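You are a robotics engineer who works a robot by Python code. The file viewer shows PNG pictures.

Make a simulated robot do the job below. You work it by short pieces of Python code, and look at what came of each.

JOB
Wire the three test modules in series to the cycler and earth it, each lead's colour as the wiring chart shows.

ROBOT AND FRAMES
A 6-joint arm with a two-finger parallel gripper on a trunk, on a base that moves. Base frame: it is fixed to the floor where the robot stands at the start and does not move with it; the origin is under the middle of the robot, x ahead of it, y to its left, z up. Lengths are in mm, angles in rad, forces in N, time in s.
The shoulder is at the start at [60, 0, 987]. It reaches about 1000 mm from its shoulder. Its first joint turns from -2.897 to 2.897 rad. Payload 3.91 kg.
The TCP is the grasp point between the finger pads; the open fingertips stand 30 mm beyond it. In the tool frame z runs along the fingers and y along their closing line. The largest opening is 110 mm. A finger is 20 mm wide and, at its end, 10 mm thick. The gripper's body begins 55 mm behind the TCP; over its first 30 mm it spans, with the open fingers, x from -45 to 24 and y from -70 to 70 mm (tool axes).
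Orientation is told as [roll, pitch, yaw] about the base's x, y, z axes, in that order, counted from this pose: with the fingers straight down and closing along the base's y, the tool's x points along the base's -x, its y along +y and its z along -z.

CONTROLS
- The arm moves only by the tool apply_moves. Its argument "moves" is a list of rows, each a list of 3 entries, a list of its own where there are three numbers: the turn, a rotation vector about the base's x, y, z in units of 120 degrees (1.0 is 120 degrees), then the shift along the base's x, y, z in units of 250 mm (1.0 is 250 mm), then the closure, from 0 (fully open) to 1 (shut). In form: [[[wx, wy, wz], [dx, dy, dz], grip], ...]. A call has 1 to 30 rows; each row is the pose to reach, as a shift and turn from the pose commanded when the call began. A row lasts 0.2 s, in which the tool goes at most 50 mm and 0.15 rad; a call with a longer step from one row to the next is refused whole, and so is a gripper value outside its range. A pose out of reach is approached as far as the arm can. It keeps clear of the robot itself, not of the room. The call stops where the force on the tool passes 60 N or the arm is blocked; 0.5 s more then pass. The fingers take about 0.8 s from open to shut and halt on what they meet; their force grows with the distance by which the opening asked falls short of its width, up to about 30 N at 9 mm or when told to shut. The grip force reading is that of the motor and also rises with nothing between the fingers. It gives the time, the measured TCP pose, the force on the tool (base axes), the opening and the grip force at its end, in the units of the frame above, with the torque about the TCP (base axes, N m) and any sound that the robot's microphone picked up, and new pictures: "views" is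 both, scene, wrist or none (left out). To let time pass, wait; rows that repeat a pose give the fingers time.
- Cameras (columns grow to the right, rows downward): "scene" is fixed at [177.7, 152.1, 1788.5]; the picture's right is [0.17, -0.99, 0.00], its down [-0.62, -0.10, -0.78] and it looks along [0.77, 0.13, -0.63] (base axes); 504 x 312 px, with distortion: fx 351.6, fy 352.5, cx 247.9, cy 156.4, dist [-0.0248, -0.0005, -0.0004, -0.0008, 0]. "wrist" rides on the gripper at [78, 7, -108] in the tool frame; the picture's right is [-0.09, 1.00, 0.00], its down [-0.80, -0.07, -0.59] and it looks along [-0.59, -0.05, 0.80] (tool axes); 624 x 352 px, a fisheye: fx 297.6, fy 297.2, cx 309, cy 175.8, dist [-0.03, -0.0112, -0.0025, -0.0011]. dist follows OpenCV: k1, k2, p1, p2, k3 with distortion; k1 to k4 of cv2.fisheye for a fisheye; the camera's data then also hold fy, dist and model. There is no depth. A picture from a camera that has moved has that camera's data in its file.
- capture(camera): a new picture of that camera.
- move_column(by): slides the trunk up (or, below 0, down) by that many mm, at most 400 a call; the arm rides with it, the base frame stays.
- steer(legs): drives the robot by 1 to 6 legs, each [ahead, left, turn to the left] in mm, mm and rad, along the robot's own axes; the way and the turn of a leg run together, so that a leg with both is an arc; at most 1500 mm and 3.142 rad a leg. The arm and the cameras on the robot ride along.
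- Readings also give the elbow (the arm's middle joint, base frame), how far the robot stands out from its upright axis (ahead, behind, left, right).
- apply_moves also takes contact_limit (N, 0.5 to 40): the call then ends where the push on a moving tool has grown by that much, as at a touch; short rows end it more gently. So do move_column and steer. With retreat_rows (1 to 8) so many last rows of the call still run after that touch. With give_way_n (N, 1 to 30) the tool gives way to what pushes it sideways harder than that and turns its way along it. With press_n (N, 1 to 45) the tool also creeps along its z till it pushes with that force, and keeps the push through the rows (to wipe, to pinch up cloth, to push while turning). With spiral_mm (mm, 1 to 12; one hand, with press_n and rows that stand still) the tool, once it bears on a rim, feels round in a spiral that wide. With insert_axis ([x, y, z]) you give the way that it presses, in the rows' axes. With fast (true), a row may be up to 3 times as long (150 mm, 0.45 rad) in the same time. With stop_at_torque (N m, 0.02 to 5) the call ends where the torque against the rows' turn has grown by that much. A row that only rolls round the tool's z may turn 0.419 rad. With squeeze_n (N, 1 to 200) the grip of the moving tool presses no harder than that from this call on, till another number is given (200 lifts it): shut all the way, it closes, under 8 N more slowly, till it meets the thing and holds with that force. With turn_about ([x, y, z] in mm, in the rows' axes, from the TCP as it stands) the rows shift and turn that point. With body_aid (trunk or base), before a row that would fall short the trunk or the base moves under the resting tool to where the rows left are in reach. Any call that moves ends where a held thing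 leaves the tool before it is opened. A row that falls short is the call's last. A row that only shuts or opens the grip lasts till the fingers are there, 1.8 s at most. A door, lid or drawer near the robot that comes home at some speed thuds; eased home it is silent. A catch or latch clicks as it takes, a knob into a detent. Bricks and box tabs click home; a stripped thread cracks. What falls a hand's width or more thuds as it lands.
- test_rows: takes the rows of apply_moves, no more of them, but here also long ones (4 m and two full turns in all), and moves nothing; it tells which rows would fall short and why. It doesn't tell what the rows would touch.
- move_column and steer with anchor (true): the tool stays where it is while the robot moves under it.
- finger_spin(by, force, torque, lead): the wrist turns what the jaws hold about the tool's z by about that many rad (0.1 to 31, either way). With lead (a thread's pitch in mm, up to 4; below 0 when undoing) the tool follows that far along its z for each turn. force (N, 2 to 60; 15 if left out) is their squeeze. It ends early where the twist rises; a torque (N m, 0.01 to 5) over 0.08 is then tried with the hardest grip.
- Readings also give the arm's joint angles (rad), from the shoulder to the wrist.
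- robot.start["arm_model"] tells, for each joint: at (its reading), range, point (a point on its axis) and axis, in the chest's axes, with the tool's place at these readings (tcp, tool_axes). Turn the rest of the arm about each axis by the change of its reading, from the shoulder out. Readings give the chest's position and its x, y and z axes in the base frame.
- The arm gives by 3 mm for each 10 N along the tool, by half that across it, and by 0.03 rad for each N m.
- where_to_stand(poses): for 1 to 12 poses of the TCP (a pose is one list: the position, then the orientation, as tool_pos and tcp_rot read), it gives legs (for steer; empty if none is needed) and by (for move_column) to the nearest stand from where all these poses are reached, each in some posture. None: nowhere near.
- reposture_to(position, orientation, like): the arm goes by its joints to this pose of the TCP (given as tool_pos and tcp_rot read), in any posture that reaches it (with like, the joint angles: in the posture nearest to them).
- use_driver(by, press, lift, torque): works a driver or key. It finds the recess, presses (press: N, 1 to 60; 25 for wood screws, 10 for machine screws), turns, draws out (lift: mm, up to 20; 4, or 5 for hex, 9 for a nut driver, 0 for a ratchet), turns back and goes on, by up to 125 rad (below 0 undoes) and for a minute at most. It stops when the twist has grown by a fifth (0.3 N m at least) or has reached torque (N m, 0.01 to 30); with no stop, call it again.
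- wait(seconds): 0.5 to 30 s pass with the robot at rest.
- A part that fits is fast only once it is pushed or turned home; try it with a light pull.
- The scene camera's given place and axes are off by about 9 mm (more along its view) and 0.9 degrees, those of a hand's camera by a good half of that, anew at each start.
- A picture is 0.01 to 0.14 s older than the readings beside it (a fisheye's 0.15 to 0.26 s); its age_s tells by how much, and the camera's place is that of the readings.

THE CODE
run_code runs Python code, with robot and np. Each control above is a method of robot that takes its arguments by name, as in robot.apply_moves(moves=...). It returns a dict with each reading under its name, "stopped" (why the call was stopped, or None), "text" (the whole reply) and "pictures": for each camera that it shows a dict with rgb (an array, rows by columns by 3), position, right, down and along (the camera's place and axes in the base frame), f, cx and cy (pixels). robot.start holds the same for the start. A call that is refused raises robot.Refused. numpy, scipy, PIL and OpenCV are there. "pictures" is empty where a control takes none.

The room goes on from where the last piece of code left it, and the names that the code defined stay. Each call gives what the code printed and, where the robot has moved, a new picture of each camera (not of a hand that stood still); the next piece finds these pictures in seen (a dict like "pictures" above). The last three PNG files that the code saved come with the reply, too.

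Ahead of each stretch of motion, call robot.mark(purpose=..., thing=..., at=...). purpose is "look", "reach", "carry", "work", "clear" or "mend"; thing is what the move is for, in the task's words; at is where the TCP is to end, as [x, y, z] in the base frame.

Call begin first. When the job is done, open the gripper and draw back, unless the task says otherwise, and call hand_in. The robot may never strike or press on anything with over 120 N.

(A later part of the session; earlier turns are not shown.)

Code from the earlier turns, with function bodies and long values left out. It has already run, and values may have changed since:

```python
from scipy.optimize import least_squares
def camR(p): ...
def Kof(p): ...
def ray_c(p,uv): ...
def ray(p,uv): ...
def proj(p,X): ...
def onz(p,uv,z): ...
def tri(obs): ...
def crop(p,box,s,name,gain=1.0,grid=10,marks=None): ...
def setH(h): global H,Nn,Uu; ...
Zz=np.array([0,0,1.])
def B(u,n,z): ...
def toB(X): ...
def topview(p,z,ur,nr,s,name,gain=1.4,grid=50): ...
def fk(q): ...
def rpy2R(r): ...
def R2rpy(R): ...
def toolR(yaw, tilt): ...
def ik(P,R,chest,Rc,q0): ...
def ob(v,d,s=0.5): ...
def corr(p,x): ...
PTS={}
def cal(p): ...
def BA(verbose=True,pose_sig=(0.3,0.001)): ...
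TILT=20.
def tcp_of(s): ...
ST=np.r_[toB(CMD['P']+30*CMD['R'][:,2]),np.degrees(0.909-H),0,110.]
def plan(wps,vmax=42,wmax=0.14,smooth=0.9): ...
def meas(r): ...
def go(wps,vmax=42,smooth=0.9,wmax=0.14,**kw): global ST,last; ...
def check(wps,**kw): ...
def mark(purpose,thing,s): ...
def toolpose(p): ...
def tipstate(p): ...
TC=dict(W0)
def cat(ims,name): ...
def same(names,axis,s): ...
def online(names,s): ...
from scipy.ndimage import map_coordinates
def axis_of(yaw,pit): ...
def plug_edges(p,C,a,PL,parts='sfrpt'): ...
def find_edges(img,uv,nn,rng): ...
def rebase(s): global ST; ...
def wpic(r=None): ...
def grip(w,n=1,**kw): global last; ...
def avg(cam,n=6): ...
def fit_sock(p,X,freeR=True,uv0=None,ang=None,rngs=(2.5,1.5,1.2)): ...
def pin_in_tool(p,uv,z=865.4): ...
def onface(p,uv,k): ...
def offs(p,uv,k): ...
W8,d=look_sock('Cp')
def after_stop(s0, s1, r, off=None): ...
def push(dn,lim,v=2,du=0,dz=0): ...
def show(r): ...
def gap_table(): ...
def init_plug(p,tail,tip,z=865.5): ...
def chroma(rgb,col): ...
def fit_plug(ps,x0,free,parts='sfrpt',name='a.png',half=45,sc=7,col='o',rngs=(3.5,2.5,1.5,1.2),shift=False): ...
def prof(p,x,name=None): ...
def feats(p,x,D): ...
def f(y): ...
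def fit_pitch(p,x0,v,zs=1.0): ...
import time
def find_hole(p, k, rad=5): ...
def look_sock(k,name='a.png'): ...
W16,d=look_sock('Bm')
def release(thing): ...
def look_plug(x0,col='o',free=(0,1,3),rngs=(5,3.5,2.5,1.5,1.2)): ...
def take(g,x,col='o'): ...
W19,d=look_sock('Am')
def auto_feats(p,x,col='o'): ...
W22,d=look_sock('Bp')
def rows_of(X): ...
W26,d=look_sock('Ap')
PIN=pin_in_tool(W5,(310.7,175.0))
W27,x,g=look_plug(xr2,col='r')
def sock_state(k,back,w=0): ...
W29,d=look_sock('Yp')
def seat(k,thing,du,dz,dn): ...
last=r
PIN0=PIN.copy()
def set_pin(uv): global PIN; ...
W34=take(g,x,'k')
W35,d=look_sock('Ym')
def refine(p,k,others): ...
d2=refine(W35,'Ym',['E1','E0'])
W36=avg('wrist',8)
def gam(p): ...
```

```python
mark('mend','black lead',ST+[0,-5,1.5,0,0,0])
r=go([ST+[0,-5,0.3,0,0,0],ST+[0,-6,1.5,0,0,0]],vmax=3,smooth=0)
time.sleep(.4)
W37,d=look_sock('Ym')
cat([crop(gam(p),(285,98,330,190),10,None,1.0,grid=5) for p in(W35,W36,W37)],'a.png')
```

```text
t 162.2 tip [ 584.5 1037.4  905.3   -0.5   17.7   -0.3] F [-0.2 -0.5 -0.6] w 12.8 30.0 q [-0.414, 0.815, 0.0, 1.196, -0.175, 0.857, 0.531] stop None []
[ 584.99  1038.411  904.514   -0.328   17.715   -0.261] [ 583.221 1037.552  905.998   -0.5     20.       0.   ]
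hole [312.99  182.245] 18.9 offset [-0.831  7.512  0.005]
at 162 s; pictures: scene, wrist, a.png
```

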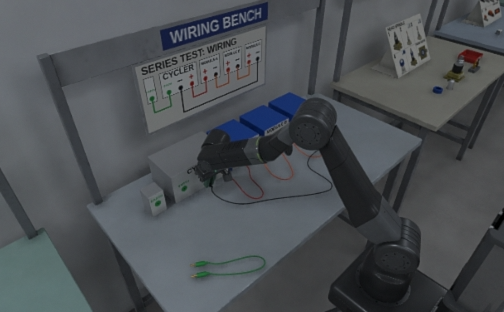

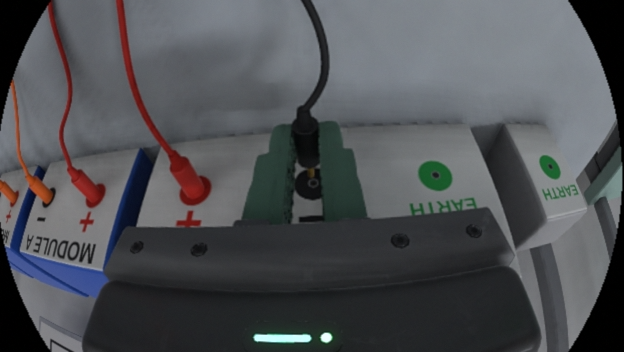

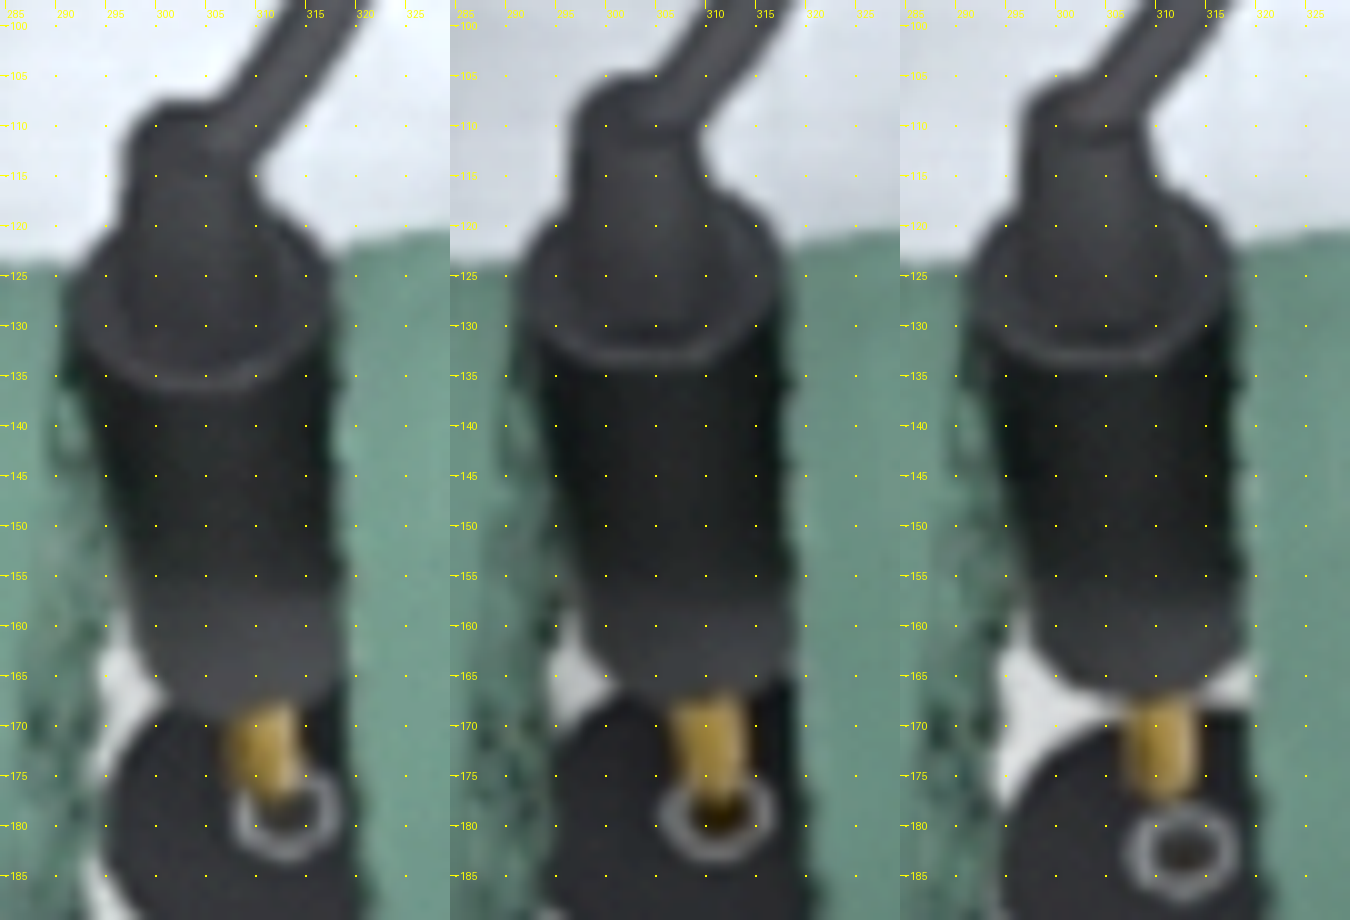

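```python
set_pin((310.8,175.2))
d36=refine(W36,'Ym',['E1','E0']);d37=refine(W37,'Ym',['E1','E0']);print(d37-d36)
t=tipstate(W37);fit_pitch(cal(W37),[t[0],t[1]-1.5,t[2]+2.2,-0.3,0],[112.3,133.7,167.3,177.6],zs=0.3)
t=tipstate(W35);fit_pitch(cal(W35),[t[0],t[1],t[2]+2.2,-0.3,0],[114.8,136.4,168.7,177.5],zs=0.3)
t=tipstate(W8);fit_pitch(cal(W8),[t[0],t[1],t[2]+2.2,-0.3,0],[115.7,136.5,169.3,177.5],zs=0.3)
print('earlier successes, then dz applied')
set_pin((310.7,175.0))
for p,k,o,dz in((W8,'Cp',['Cm','Bm','Bp'],.2),(W16,'Bm',['Cm','Bp','Am'],-.2),(W19,'Am',['Bp','Ap','Yp'],0),(W22,'Bp',['Cm','Ap'],.4),(W26,'Ap',['Yp','Ym'],.2),(W29,'Yp',['Ym','E1'],0)):
    print(k,refine(p,k,o)[2]-dz)
```

```text
refined [-0.262  1.211  1.868] [-0.081 -0.203 -0.238 -0.    -0.001] [-0.014  0.61   0.048 -0.684 -0.074  0.108]
refined [-0.844  6.205  1.277] [ 0.654 -1.373 -1.769 -0.    -0.001] [ 0.058  1.03   0.155 -0.819 -0.187  0.052]
[-0.581  4.994 -0.591]
[ 584.989 1036.675  906.675   -0.3     -0.935] [ 0.512 -1.463  2.39  -1.389 -0.131]
[ 583.613 1039.586  910.207   -0.3      0.238] [ 1.667 -2.368  1.036 -0.415  0.202]
[1123.932 1039.307  907.707   -0.3     -0.178] [ 0.748 -0.899 -0.004  0.103  0.134]
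earlier successes, then dz applied
refined [-0.262  2.589  1.35 ] [ 0.497 -0.164  0.498 -0.    -0.   ] [ 0.011  0.288  0.097  0.017 -0.01  -0.6   -0.043  0.259]
Cp 1.1501206491989706
refined [0.666 5.794 0.514] [ 0.284 -0.548  0.558 -0.001  0.   ] [-0.32   1.347  0.396 -0.665  0.269 -0.477 -0.073 -0.522]
Bm 0.7139205952114025
refined [-0.383  5.201  0.349] [ 0.287  0.36   0.711  0.    -0.   ] [ 0.08   1.316 -0.087 -0.819  0.157 -0.615 -0.212 -0.126]
Am 0.3491181776353187
refined [-0.744  5.899  1.053] [-1.202  0.413  0.756  0.001  0.001] [-0.     0.466 -0.189 -0.622 -0.181 -0.206]
Bp 0.6526087090944429
refined [ 0.28   4.328 -0.113] [ 1.156  0.834 -0.778 -0.001 -0.   ] [ 0.017  0.381 -0.029 -0.356  0.323 -0.055]
Ap -0.3129412178821667
refined [-1.447  7.504 -0.341] [-0.527  0.966 -1.688 -0.001 -0.001] [-0.461  1.043  0.4   -0.702  0.108 -0.305]
Yp -0.3406488825613678
at 162 s; pictures: none, as the robot has not moved
```

```python
rebase([ST[0],ST[1],ST[2],ST[3],17.8,0]);set_pin((310.8,175.2))
s0=ST.copy();sa=s0+[-0.7,1.2,1.0,0,0,0];s1=sa+[0,11,0,0,0,0]
mark('mend','black lead',s0+[-0.7,22,1,0,0,0])
r=go([sa,s1],vmax=[1.2,2],smooth=0,contact_limit=7)
if r['stopped']: after_stop(sa,s1,r)
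time.sleep(.3);p=wpic();print(ST,tipstate(p));crop(gam(p),(285,98,330,200),9,'a.png',1.0,grid=5)
```

```text
t 163.9 tip [ 583.9 1048.5  906.8   -0.5   17.7   -0.3] F [-0.2 -4.   2.3] w 12.8 30.5 q [-0.407, 0.838, 0.0, 1.145, -0.169, 0.885, 0.517] stop None []
[ 582.521 1049.752  906.998   -0.5     17.8      0.   ] [ 582.826 1049.707  908.541   -0.43    17.686   -0.214]
at 164 s; pictures: scene, wrist, a.png
```

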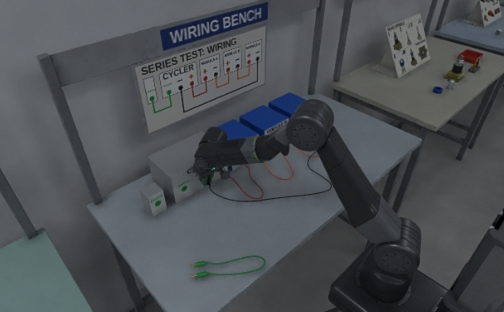

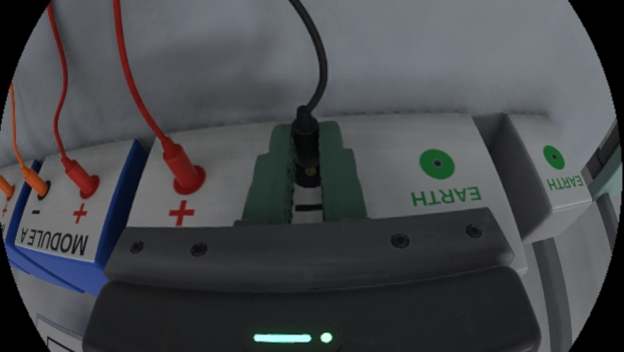

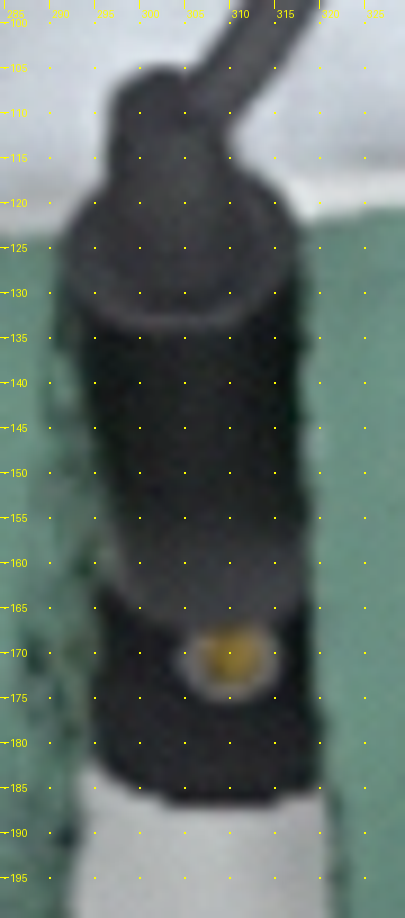

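```python
print(seat('Ym','black lead',0,0.3,11.2))
```

```text
t 165.6 tip [ 584.4 1061.1  906.8   -0.4   16.4   -0.5] F [  0.7 -29.5   3.5] w 12.9 30.1 q [-0.396, 0.876, 0.0, 1.066, -0.15, 0.946, 0.489] stop None ['heard: snap']
t 166.6 tip [ 584.6 1060.9  906.9   -0.4   18.1   -0.2] F [-0.6  5.4  2.5] w 12.8 30.1 q [-0.401, 0.853, 0.0, 1.114, -0.168, 0.89, 0.506] stop None []
True
at 167 s; pictures: scene, wrist, a.png
```

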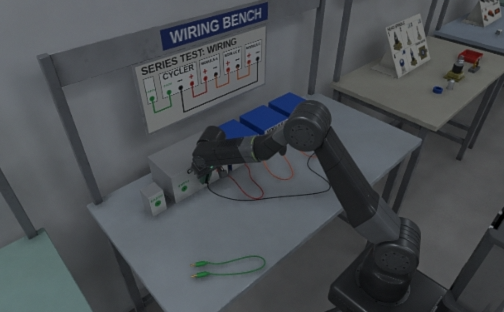

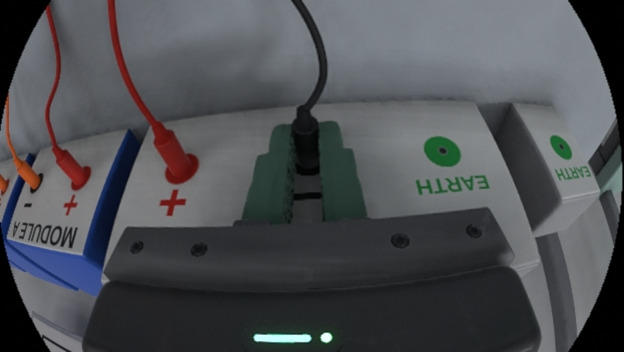

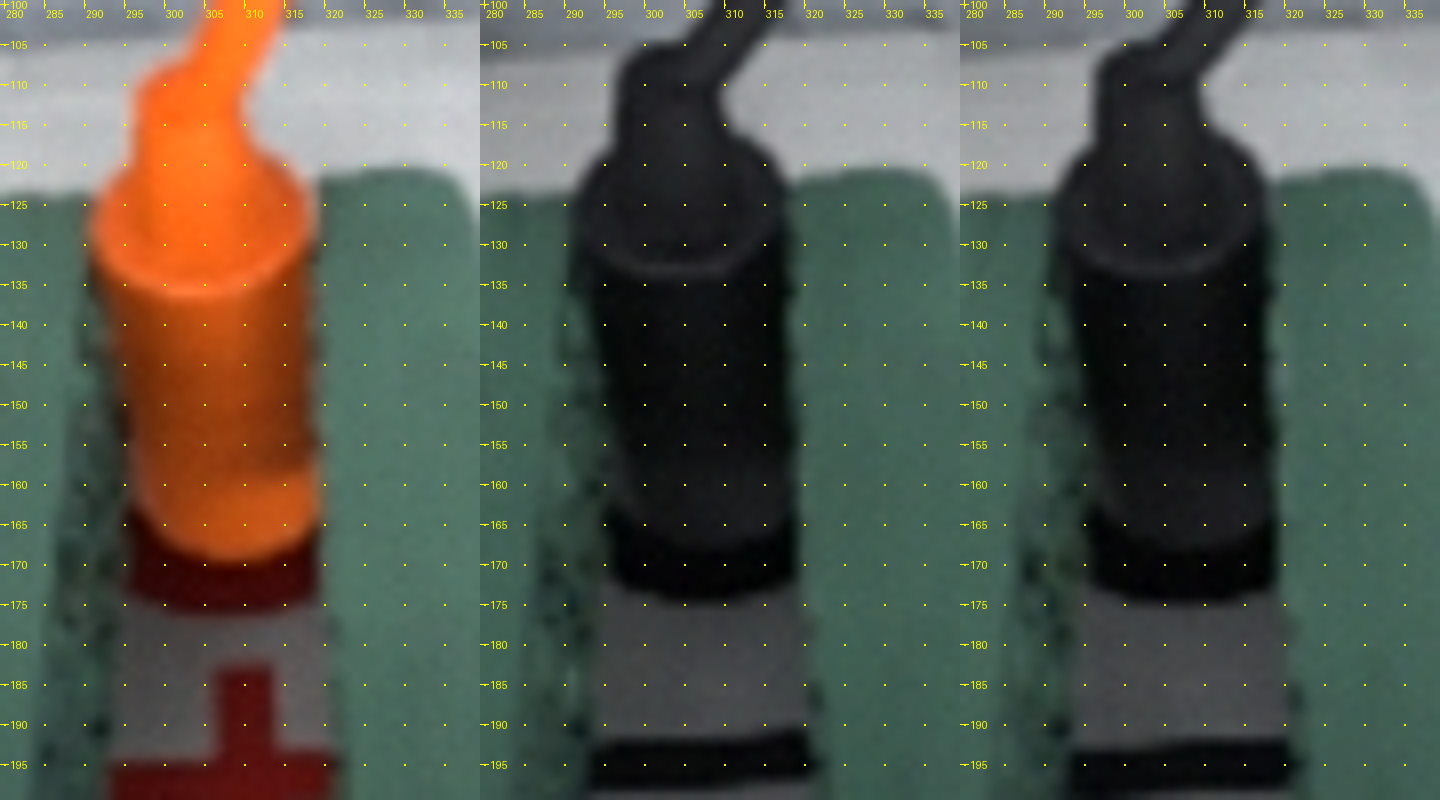

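```python
xg1=fit_plug([cal(W27)],[371,805,865.6,57,0],[0,1,3],col='g',name=None)
xg2=fit_plug([cal(W27)],[351,772,865.6,60,0],[0,1,3],col='g',name=None)
up=release('black lead')
wp=[up,[xg1[0]+14,xg1[1]+16,942,xg1[3]-4,TILT,31],[xg1[0],xg1[1],903,xg1[3],TILT,31]]
check(wp)
mark('reach','green earth lead',[xg1[0],xg1[1],863.4,xg1[3],TILT,31])
r=go(wp,vmax=[25,44,22],wmax=0.145)
```

```text
plug [369.35 806.56 865.6   59.04   0.     7.03  26.7   17.3    1.85] rms 0.41
plug [349.69 773.28 865.6   57.13   0.     7.03  26.7   17.3    1.85] rms 0.49
t 168.4 tip [ 585.  1060.2  907.9   -0.5   17.9   -0. ] F [-0.1  0.1  0.2] w 30.5 0.0 q [-0.398, 0.853, 0.0, 1.108, -0.159, 0.897, 0.497] stop None ['mean force: [1.1, 1.36, -0.44]']
12 rows; qmin [-0.859  0.577  0.     1.117 -0.159  0.658 -0.223] qmax [-0.402  0.842  0.     1.516  0.09   0.937  0.502] err 0.0
every row is in reach
t 171.7 tip [370.  806.7 902.8  59.   19.8  -0.5] F [-1.1 -0.7  0.2] w 30.5 0.1 q [-0.86, 0.625, 0.0, 1.517, 0.079, 0.658, -0.213] stop None []
at 172 s; pictures: scene, wrist
```

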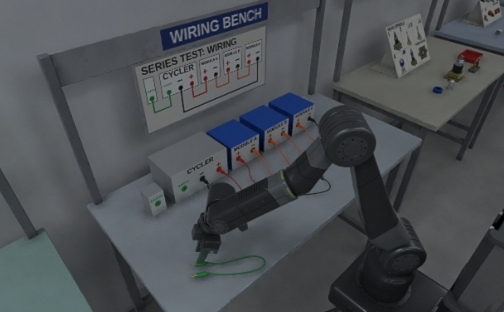

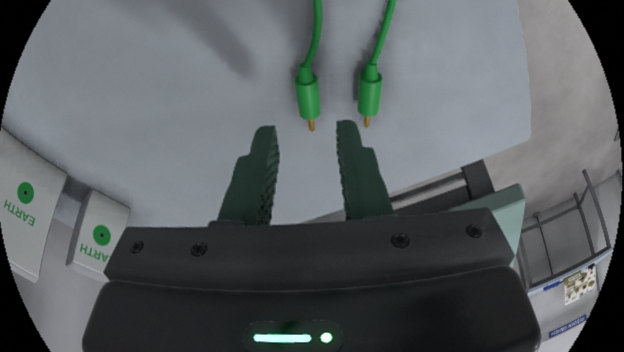

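```python
W38,x,g=look_plug(xg1,col='g')
v=auto_feats(W38,x[:5],'g');print(v);xp=fit_pitch(cal(W38),x[:5],v-[.2,.3,-.1,-.5])
cat([crop(p,(290,55,330,135),10,None,1.7,grid=5) for p in(W27,W38)],'b.png')
```

```text
[370.515 807.527 903.069  59.153  19.728  -0.331] [369.348 806.561 903.     59.035  20.     31.   ]
plug [369.18 807.02 865.6   59.26   0.     7.03  26.7   17.3    1.85] rms 0.52
grasp [368.008 806.051 863.449  59.14   20.     31.   ]
[ 67.321  85.332 118.413 130.438]
[369.284 806.952 865.036  59.257   0.744] [-0.416 -0.266  1.816 -1.068 -0.564]
at 172 s; pictures: a.png, b.png
```

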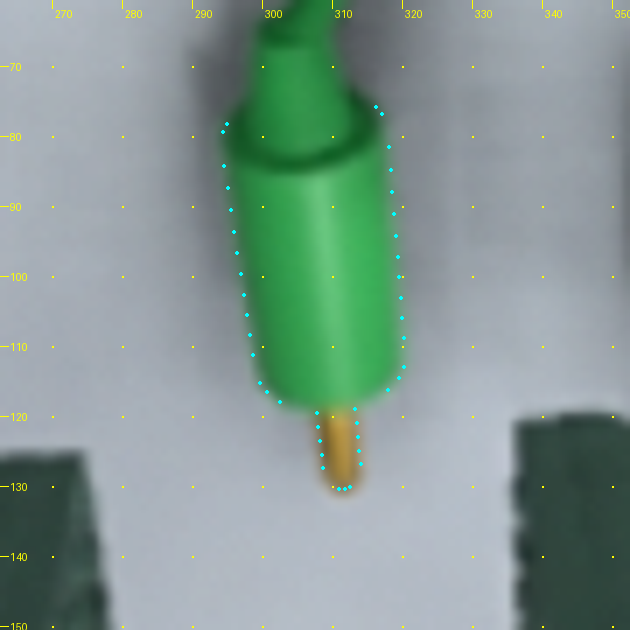

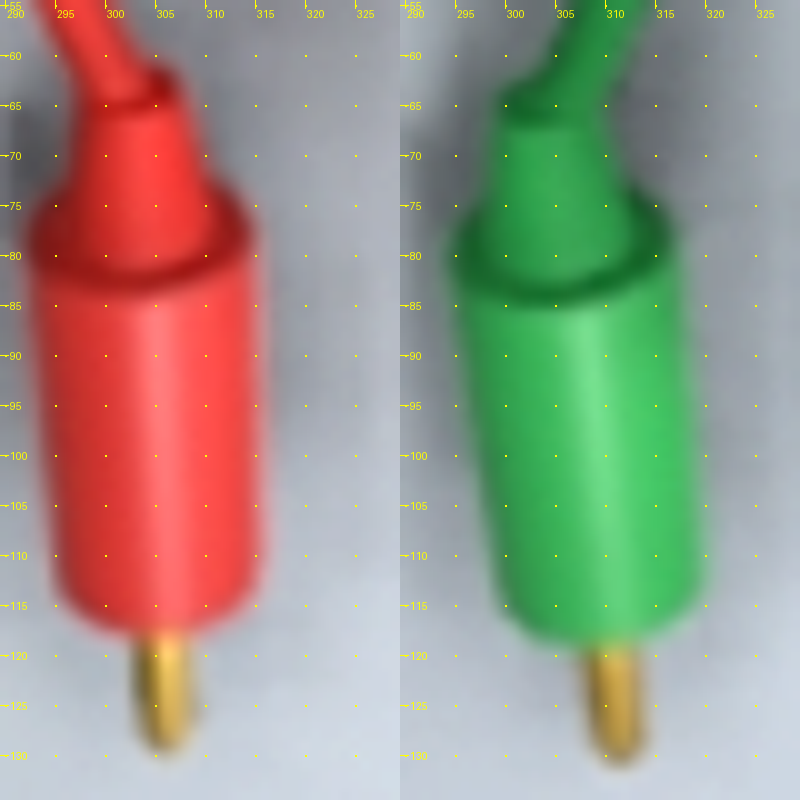

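```python
g[0]+=0.5;g[2]=863.2;W39=take(g,x,'g')
```

```text
t 172.9 tip [371.1 806.9 862.9  59.1  19.7  -0.5] F [0.5 0.4 1.4] w 30.5 0.0 q [-0.862, 0.689, 0.0, 1.545, 0.089, 0.567, -0.225] stop None []
[370.133 806.885 864.023  59.133  19.656  -0.376]
plug [370.91 805.89 865.6   59.02   0.     7.03  26.7   17.3    1.85] rms 0.64
rel [ 0.779 -0.997  1.577]
t 173.9 tip [370.4 806.3 862.5  59.   19.7  -0.2] F [-0.8 -1.2  1.9] w 13.0 30.0 q [-0.862, 0.689, 0.0, 1.543, 0.093, 0.569, -0.227] stop None ['mean force: [-0.7, -0.1, 2.64]']
at 174 s; pictures: scene, wrist, a.png
```

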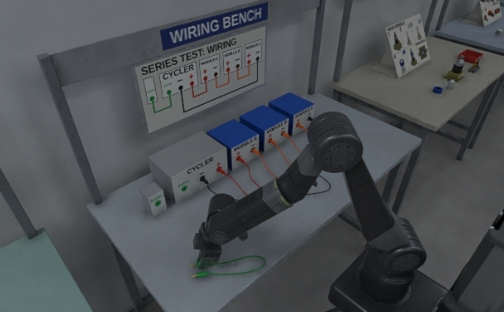

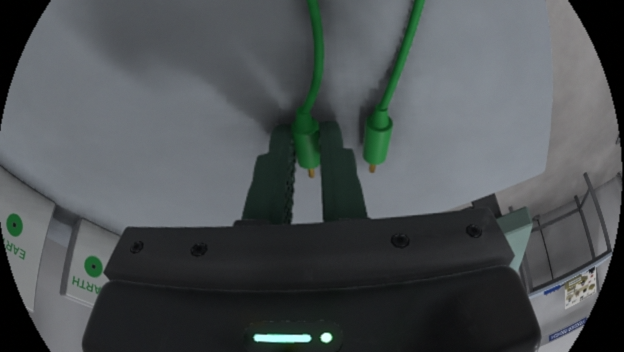

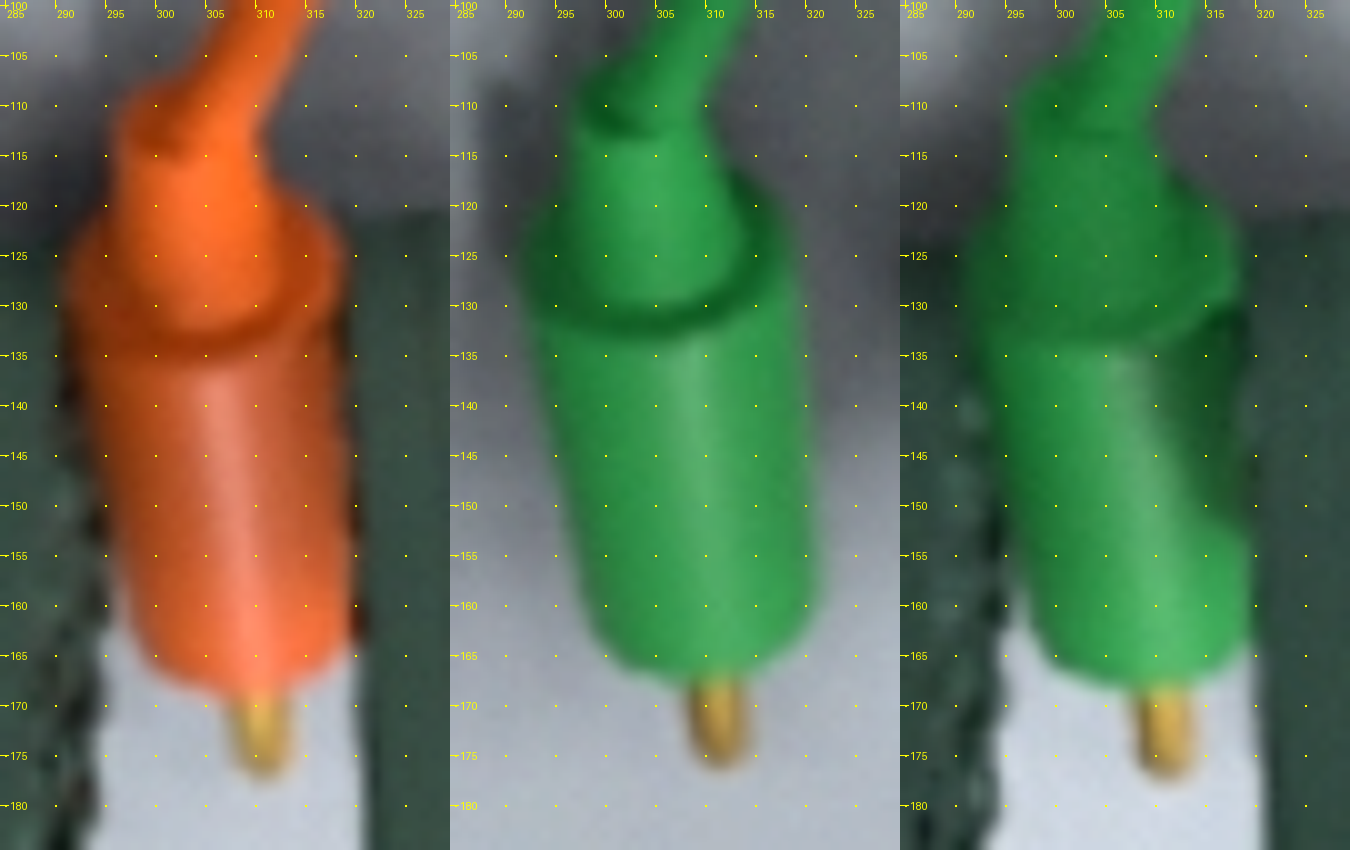

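```python
def set_pin(uv,dd=0):
    global PIN
    c=cal(TC);PIN=c['position']+ray(c,uv)[0]*(np.linalg.norm(PIN0-c['position'])+dd)
set_pin((311,175.1),-1.5)
o=np.array([-1.3,0,0,0,0,0])
wp=[[371,810,898,57,TILT,0],[492,965,914,7,TILT,0],sock_state('E1',55)+o,sock_state('E1',21)+o]
check(wp)
mark('carry','green earth lead',sock_state('E1',0))
r=go(wp,vmax=[22,36,28,12],wmax=0.145)
```

```text
12 rows; qmin [-0.859  0.639  0.     1.106 -0.243  0.58  -0.231] qmax [-0.535  0.87   0.     1.537  0.1    0.878  0.693] err 0.0
every row is in reach
t 177.2 tip [ 503.8 1042.7  903.3   -0.    19.9   -0.3] F [-1.   0.8  0.3] w 13.0 30.2 q [-0.534, 0.873, 0.0, 1.105, -0.236, 0.88, 0.672] stop None []
at 177 s; pictures: scene, wrist
```

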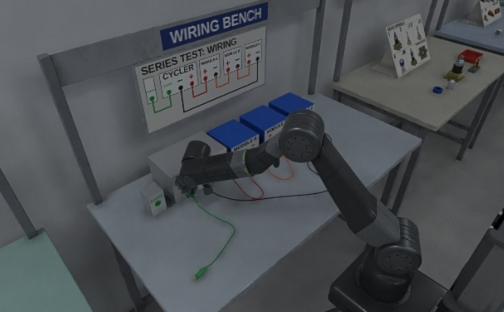

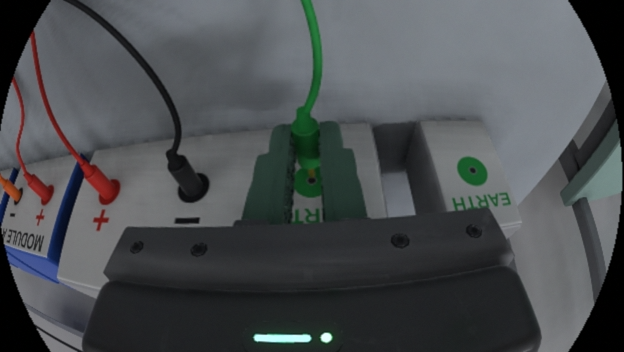

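```python
def find_hole(p,k,rad=5):
    q=cal(p);uv0=proj(q,PTS[k])[0];A=p['rgb'].astype(float)
    img=A[...,0] if k[0]=='E' else A[...,1:].mean(2);lum=A.mean(2)
    t=np.radians(np.arange(-30,211,10));o=lambda R:proj(q,PTS[k]+R*(np.cos(t)[:,None]*Uu+np.sin(t)[:,None]*Zz))-uv0
    g=np.arange(-rad,rad+.01,.1);G=np.stack(np.meshgrid(g,g),-1).reshape(-1,1,2)+uv0
    def m(R,im=img):
        P=G+o(R)[None];return map_coordinates(im,[P[...,1],P[...,0]],order=3)
    sc=(m(3.0,lum)-m(1.7,lum)).mean(1) if k[0]=='E' else np.minimum(m(3.0)-m(1.7),m(3.0)-m(4.4)).mean(1)
    i=sc.argmax();return G[i,0],sc[i]
W40,d=look_sock('E1');d2=refine(W40,'E1',['E0'])
Sx=avg('scene',3);topview(cal(Sx),865,(180,750),(620,1200),1.8,'b.png',grid=50)
```

```text
[ 502.786 1042.665  905.469   -0.108   19.732   -0.269] [ 502.737 1040.435  906.2     -0.5     20.       0.   ]
hole [311.267 179.711] 23.1 offset [ 0.238  5.266 -0.086]
refined [ 0.358  6.292 -0.633] [-0.324  1.026 -0.728 -0.001 -0.001] [-0.28   0.603  0.324 -0.654]
at 177 s; pictures: a.png, b.png
```

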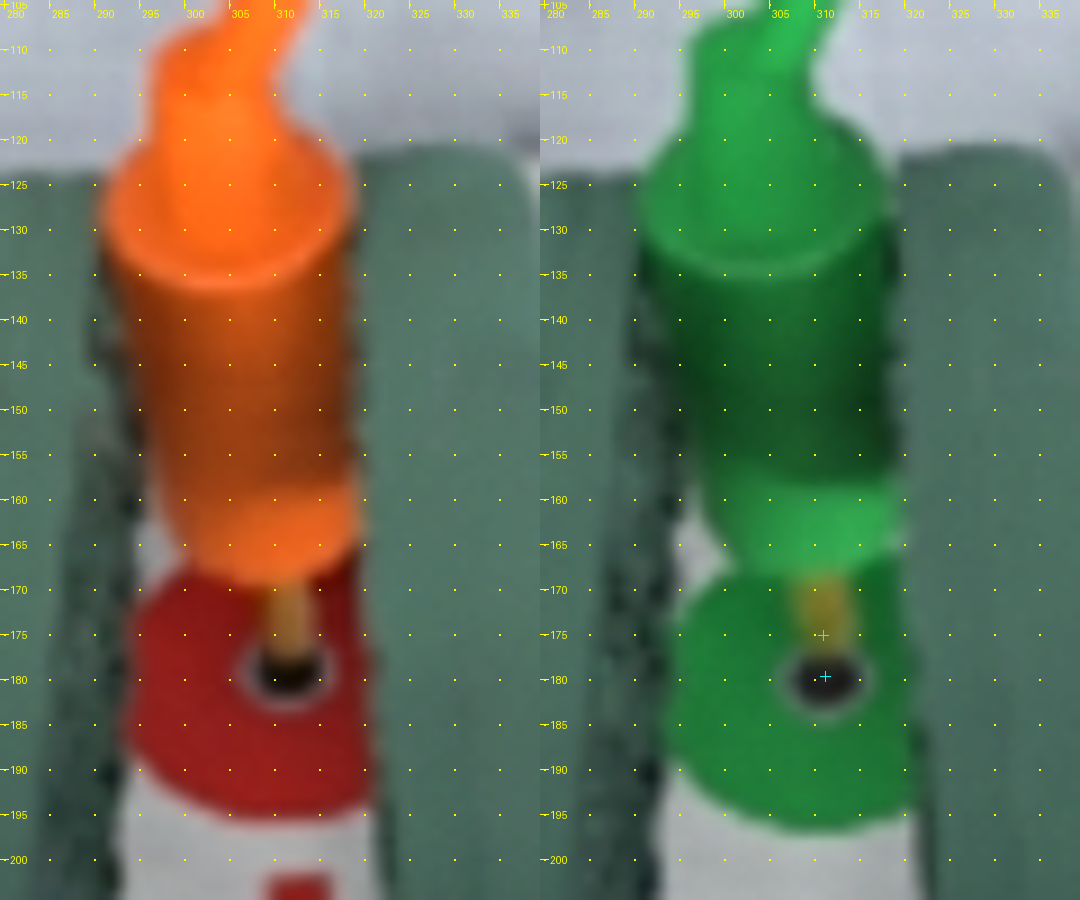

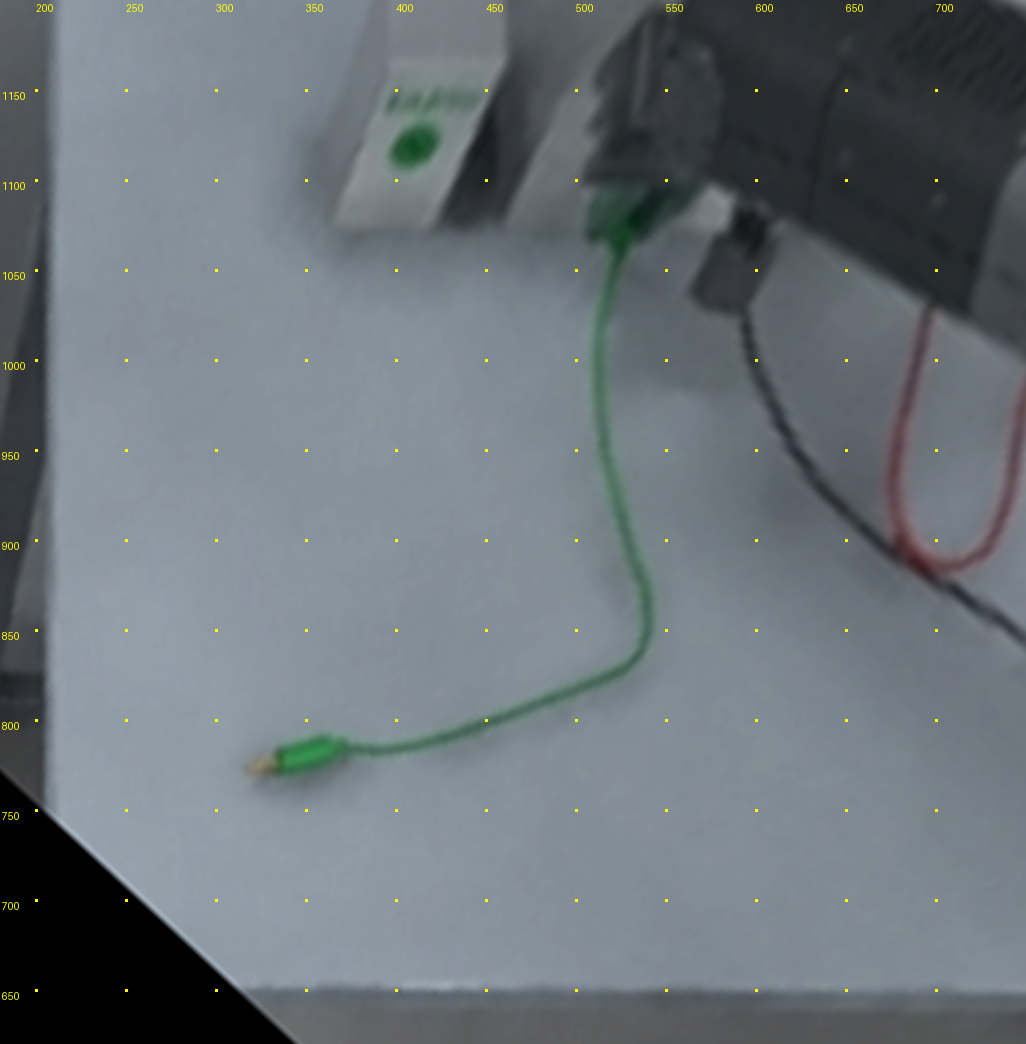

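```python
def insert(k,thing,du,dz,dn):
    s0=ST.copy();sa=s0+[du,1.2,dz,0,0,0];s1=s0+[du,dn-11,dz,0,0,0]
    mark('work',thing,s0+[du,dn,dz,0,0,0])
    r=go([sa,s1],vmax=[1.5,2.6],smooth=0,contact_limit=9)
    if r['stopped'] or -toB(r['ft_force'])[1]>7:
        if r['stopped']: after_stop(sa,s1,r)
        time.sleep(.3);crop(wpic(),(280,100,340,200),8,'a.png',1.8,grid=5);return False
    return seat(k,thing,0,0,11)
print(insert('E1','green earth lead',0.25,-0.2,21.3))
```

```text
t 178.5 tip [ 504.2 1050.6  905.2   -0.1   19.8   -0.3] F [ 0.8 -3.9  1.1] w 13.0 30.2 q [-0.527, 0.89, 0.0, 1.068, -0.229, 0.899, 0.658] stop None []
t 180.2 tip [ 504.6 1061.   905.9   -0.2   18.7   -0.4] F [  3.3 -30.1   2. ] w 12.9 30.3 q [-0.513, 0.925, 0.0, 0.993, -0.208, 0.951, 0.627] stop None ['heard: snap']
t 181.2 tip [ 503.7 1060.9  905.9   -0.3   20.3   -0.1] F [-0.1  5.6  1.7] w 12.9 29.3 q [-0.52, 0.904, 0.0, 1.04, -0.229, 0.901, 0.651] stop None []
True
at 181 s; pictures: scene, wrist, a.png
```

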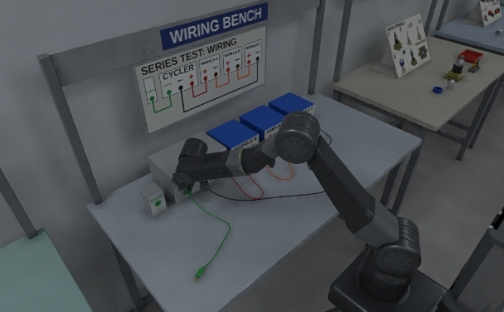

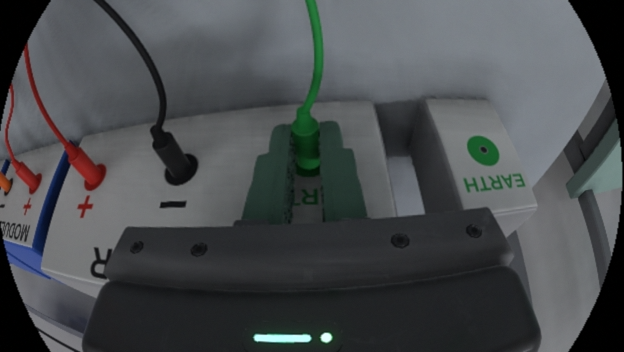

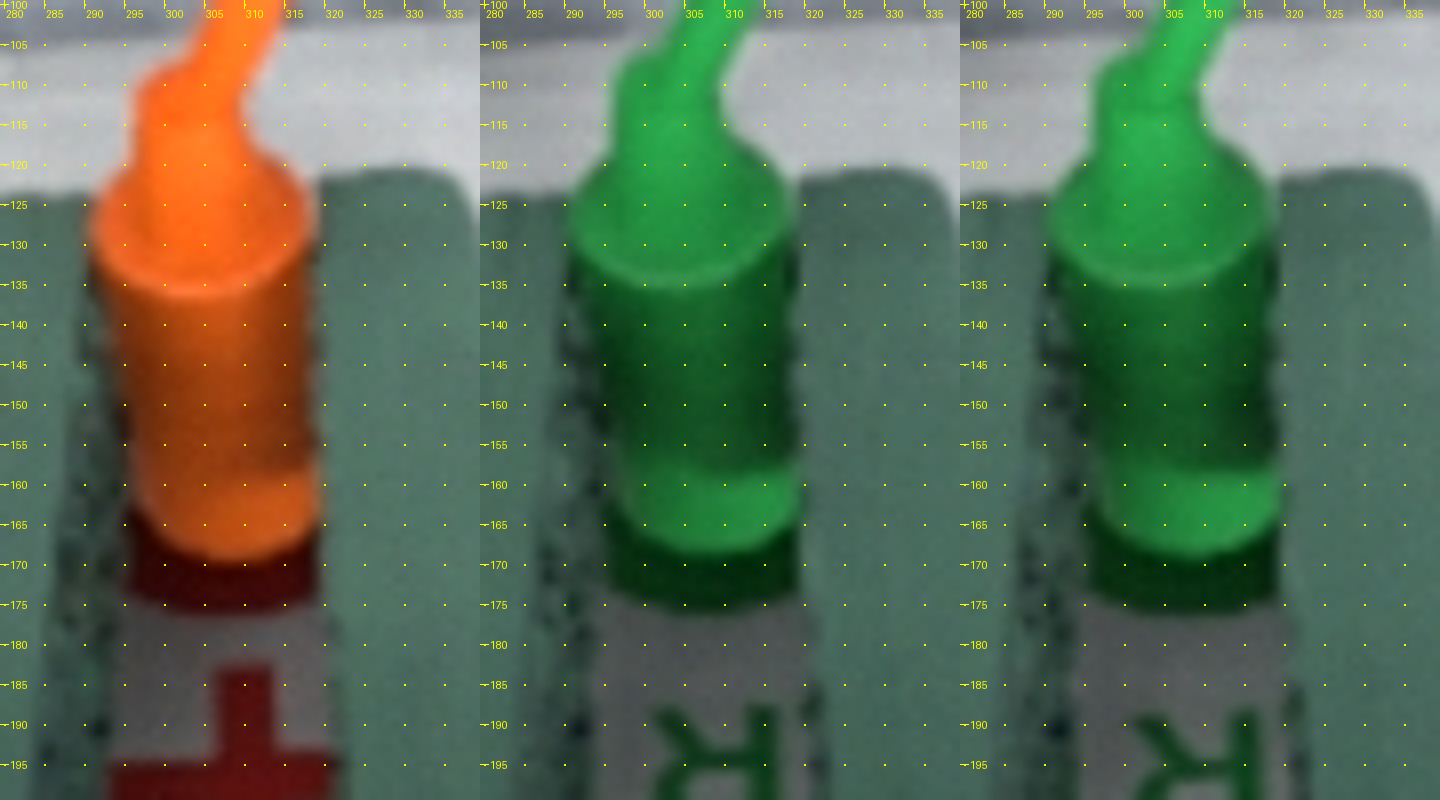

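```python
Sx=avg('scene',3)
xg2=fit_plug([cal(Sx)],[349,780,865.6,103,0],[0,1,3],parts='sfr',col='g',name=None,rngs=(2,1.2))
xg2=[xg2[0],xg2[1],865.6,103,0]
up=release('green earth lead')
wp=[up,[xg2[0]+8,xg2[1]+16,942,95,TILT,31],[xg2[0],xg2[1],903,103,TILT,31]]
check(wp)
mark('reach','green earth lead',[xg2[0],xg2[1],863.6,103,TILT,31])
r=go(wp,vmax=[25,44,22],wmax=0.145)
```

```text
plug [348.84 781.52 865.6  109.83   0.     7.03  26.7   17.3    1.85] rms 0.25
t 182.5 tip [ 502.9 1060.5  905.7   -0.4   20.5   -0.2] F [-0.6  0.3  0.2] w 30.6 0.0 q [-0.522, 0.904, 0.0, 1.045, -0.234, 0.895, 0.656] stop None ['mean force: [1.46, 1.66, -0.58]']
17 rows; qmin [-0.815  0.617  0.     1.047 -0.224  0.834 -1.167] qmax [-0.522  0.892  0.     1.369  0.362  0.948  0.653] err 0.0
every row is in reach
t 186.6 tip [349.7 782.8 902.3 103.1  19.8  -0.2] F [-0.4 -0.5  0.1] w 30.6 0.0 q [-0.815, 0.677, 0.0, 1.368, 0.358, 0.923, -1.168] stop None []
at 187 s; pictures: scene, wrist
```

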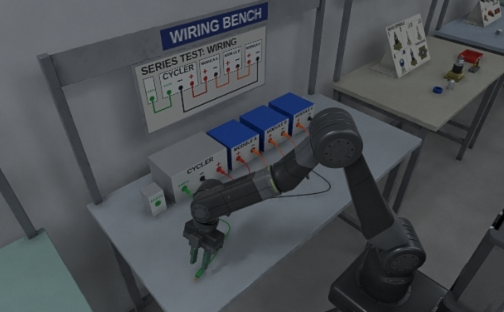

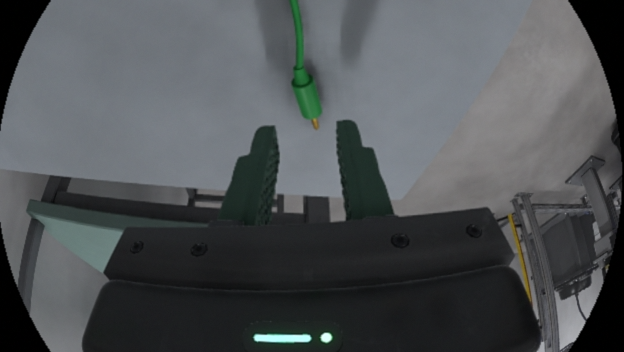

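```python
W41,x,g=look_plug(xg2,col='g')
v=auto_feats(W41,x[:5],'g');print(v);xp=fit_pitch(cal(W41),x[:5],v-[.2,.3,-.1,-.5])
cat([crop(p,(290,55,330,135),10,None,1.7,grid=5) for p in(W38,W41)],'b.png')
```

```text
[349.612 782.738 903.844 103.125  19.921  -0.2  ] [348.836 781.516 903.    103.     20.     31.   ]
plug [348.78 781.93 865.6  110.84   0.     7.03  26.7   17.3    1.85] rms 0.6
grasp [347.999 780.707 863.363 110.714  20.     31.   ]
[ 69.557  86.529 117.362 128.494]
[348.09  781.668 865.007 110.84   -1.376] [-0.613 -0.104  2.044 -1.262 -0.593]
at 187 s; pictures: a.png, b.png
```

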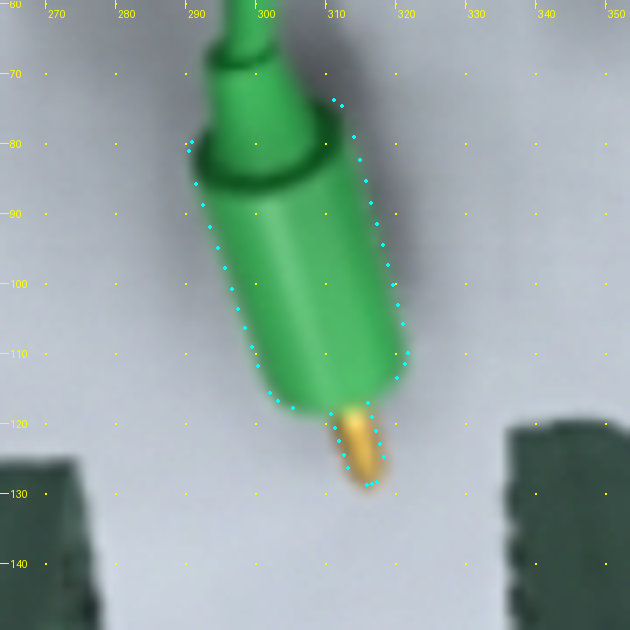

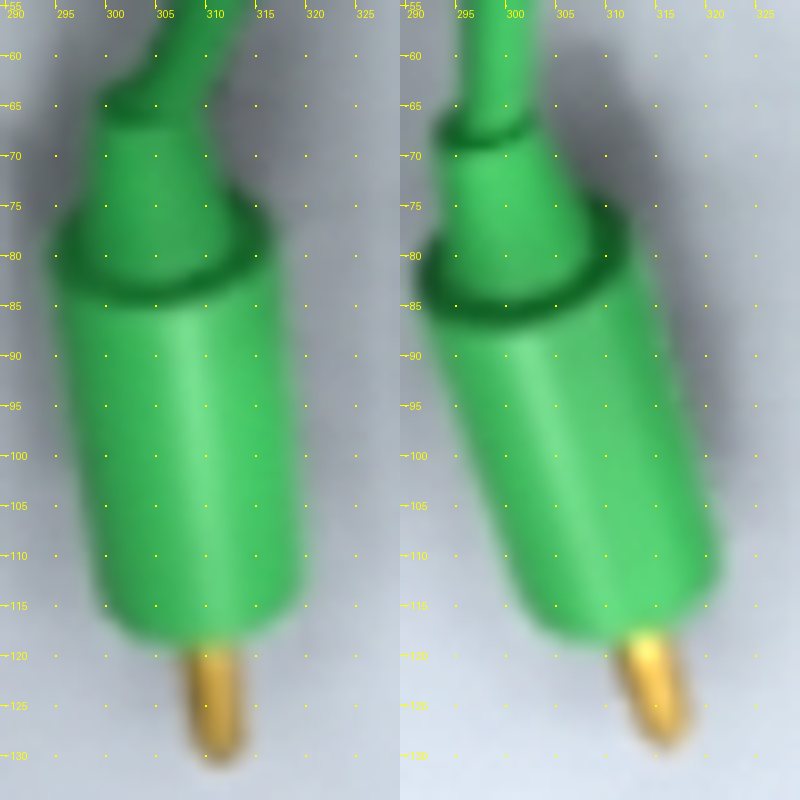

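```python
g[0]+=1.0;g[1]+=0.5;g[2]=863.8;g[4]=18.8;W42=take(g,x,'g')
```

```text
t 187.9 tip [349.3 782.6 862.9 110.6  18.7  -0.1] F [-0.7 -0.1  1.6] w 30.7 0.0 q [-0.812, 0.754, 0.0, 1.356, 0.37, 0.915, -1.321] stop None []
[350.175 783.295 864.875 110.719  18.642  -0.005]
plug [351.67 783.3  865.6  110.57   0.     7.03  26.7   17.3    1.85] rms 0.72
rel [1.494 0.    0.725]
t 188.6 tip [349.5 783.  862.9 110.5  18.6   0. ] F [-0.1  0.7  2.9] w 12.3 30.5 q [-0.81, 0.756, 0.0, 1.354, 0.37, 0.916, -1.319] stop None ['mean force: [0.1, -0.07, 2.25]']
at 189 s; pictures: scene, wrist, a.png
```

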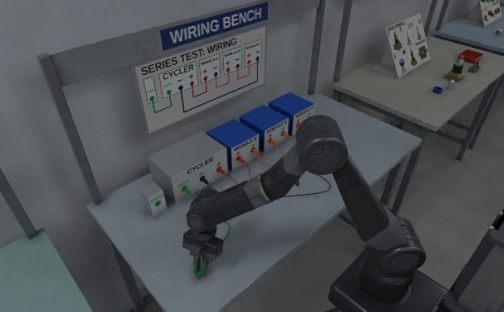

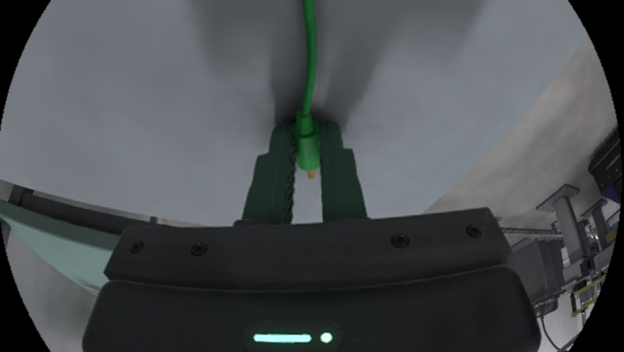

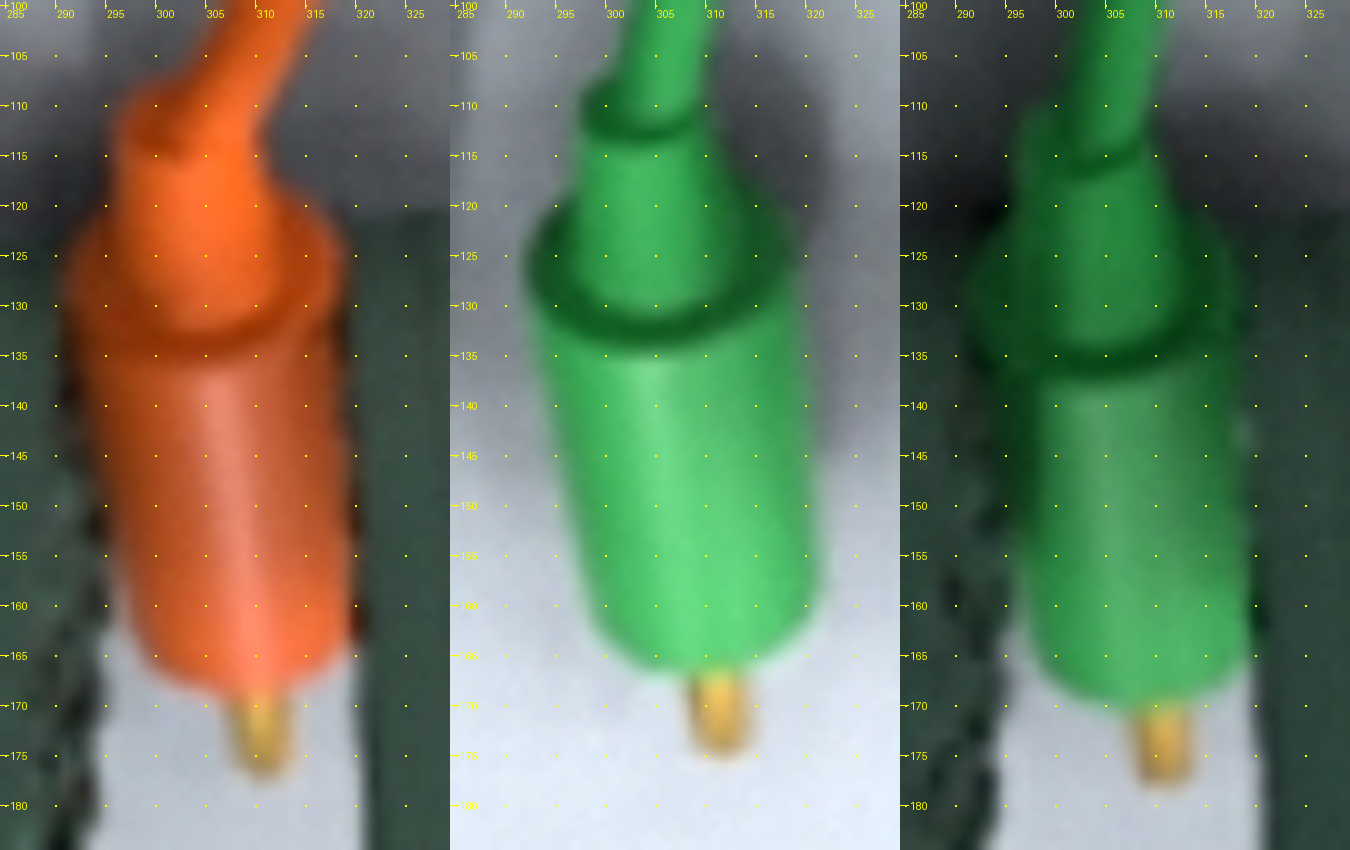

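```python
set_pin((310.9,176.0),-1.0)
o=np.array([-1.3,0,0.2,0,0.5,0])
wp=[[351,787,898,107,TILT,0],[382,955,914,8,TILT,0],sock_state('E0',55)+o,sock_state('E0',22)+o]
check(wp)
mark('carry','green earth lead',sock_state('E0',0))
r=go(wp,vmax=[22,36,28,12],wmax=0.145)
```

```text
18 rows; qmin [-0.809  0.694  0.     0.88  -0.277  0.739 -1.311] qmax [-0.678  0.99   0.     1.353  0.374  1.008  0.83 ] err 0.0
every row is in reach
t 193.1 tip [ 392.5 1040.   904.5   -0.4   20.3   -0.3] F [ 0.5  0.2 -0.5] w 12.3 29.9 q [-0.679, 0.991, 0.0, 0.878, -0.271, 1.012, 0.812] stop None []
at 193 s; pictures: scene, wrist
```

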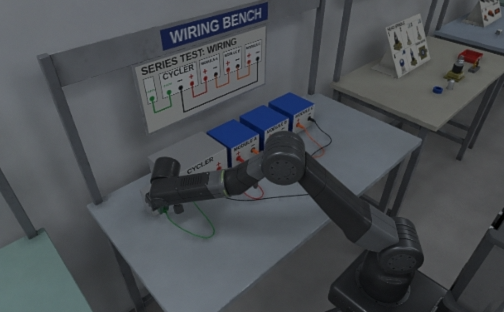

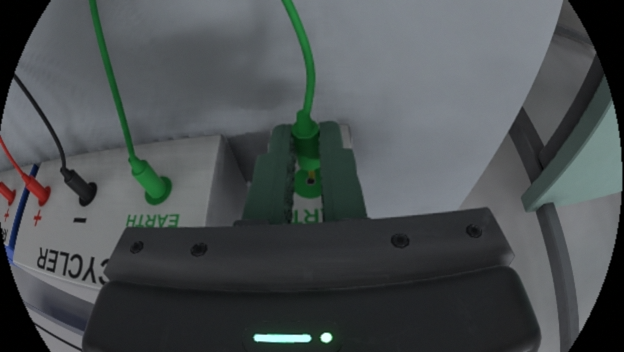

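```python
W43,d=look_sock('E0')
```

```text
[ 391.283 1041.501  905.114   -0.358   20.273   -0.329] [ 392.197 1039.986  906.4     -0.5     20.5      0.   ]
hole [310.288 180.233] 25.0 offset [ 0.877  6.298 -0.99 ]
at 193 s; pictures: a.png
```

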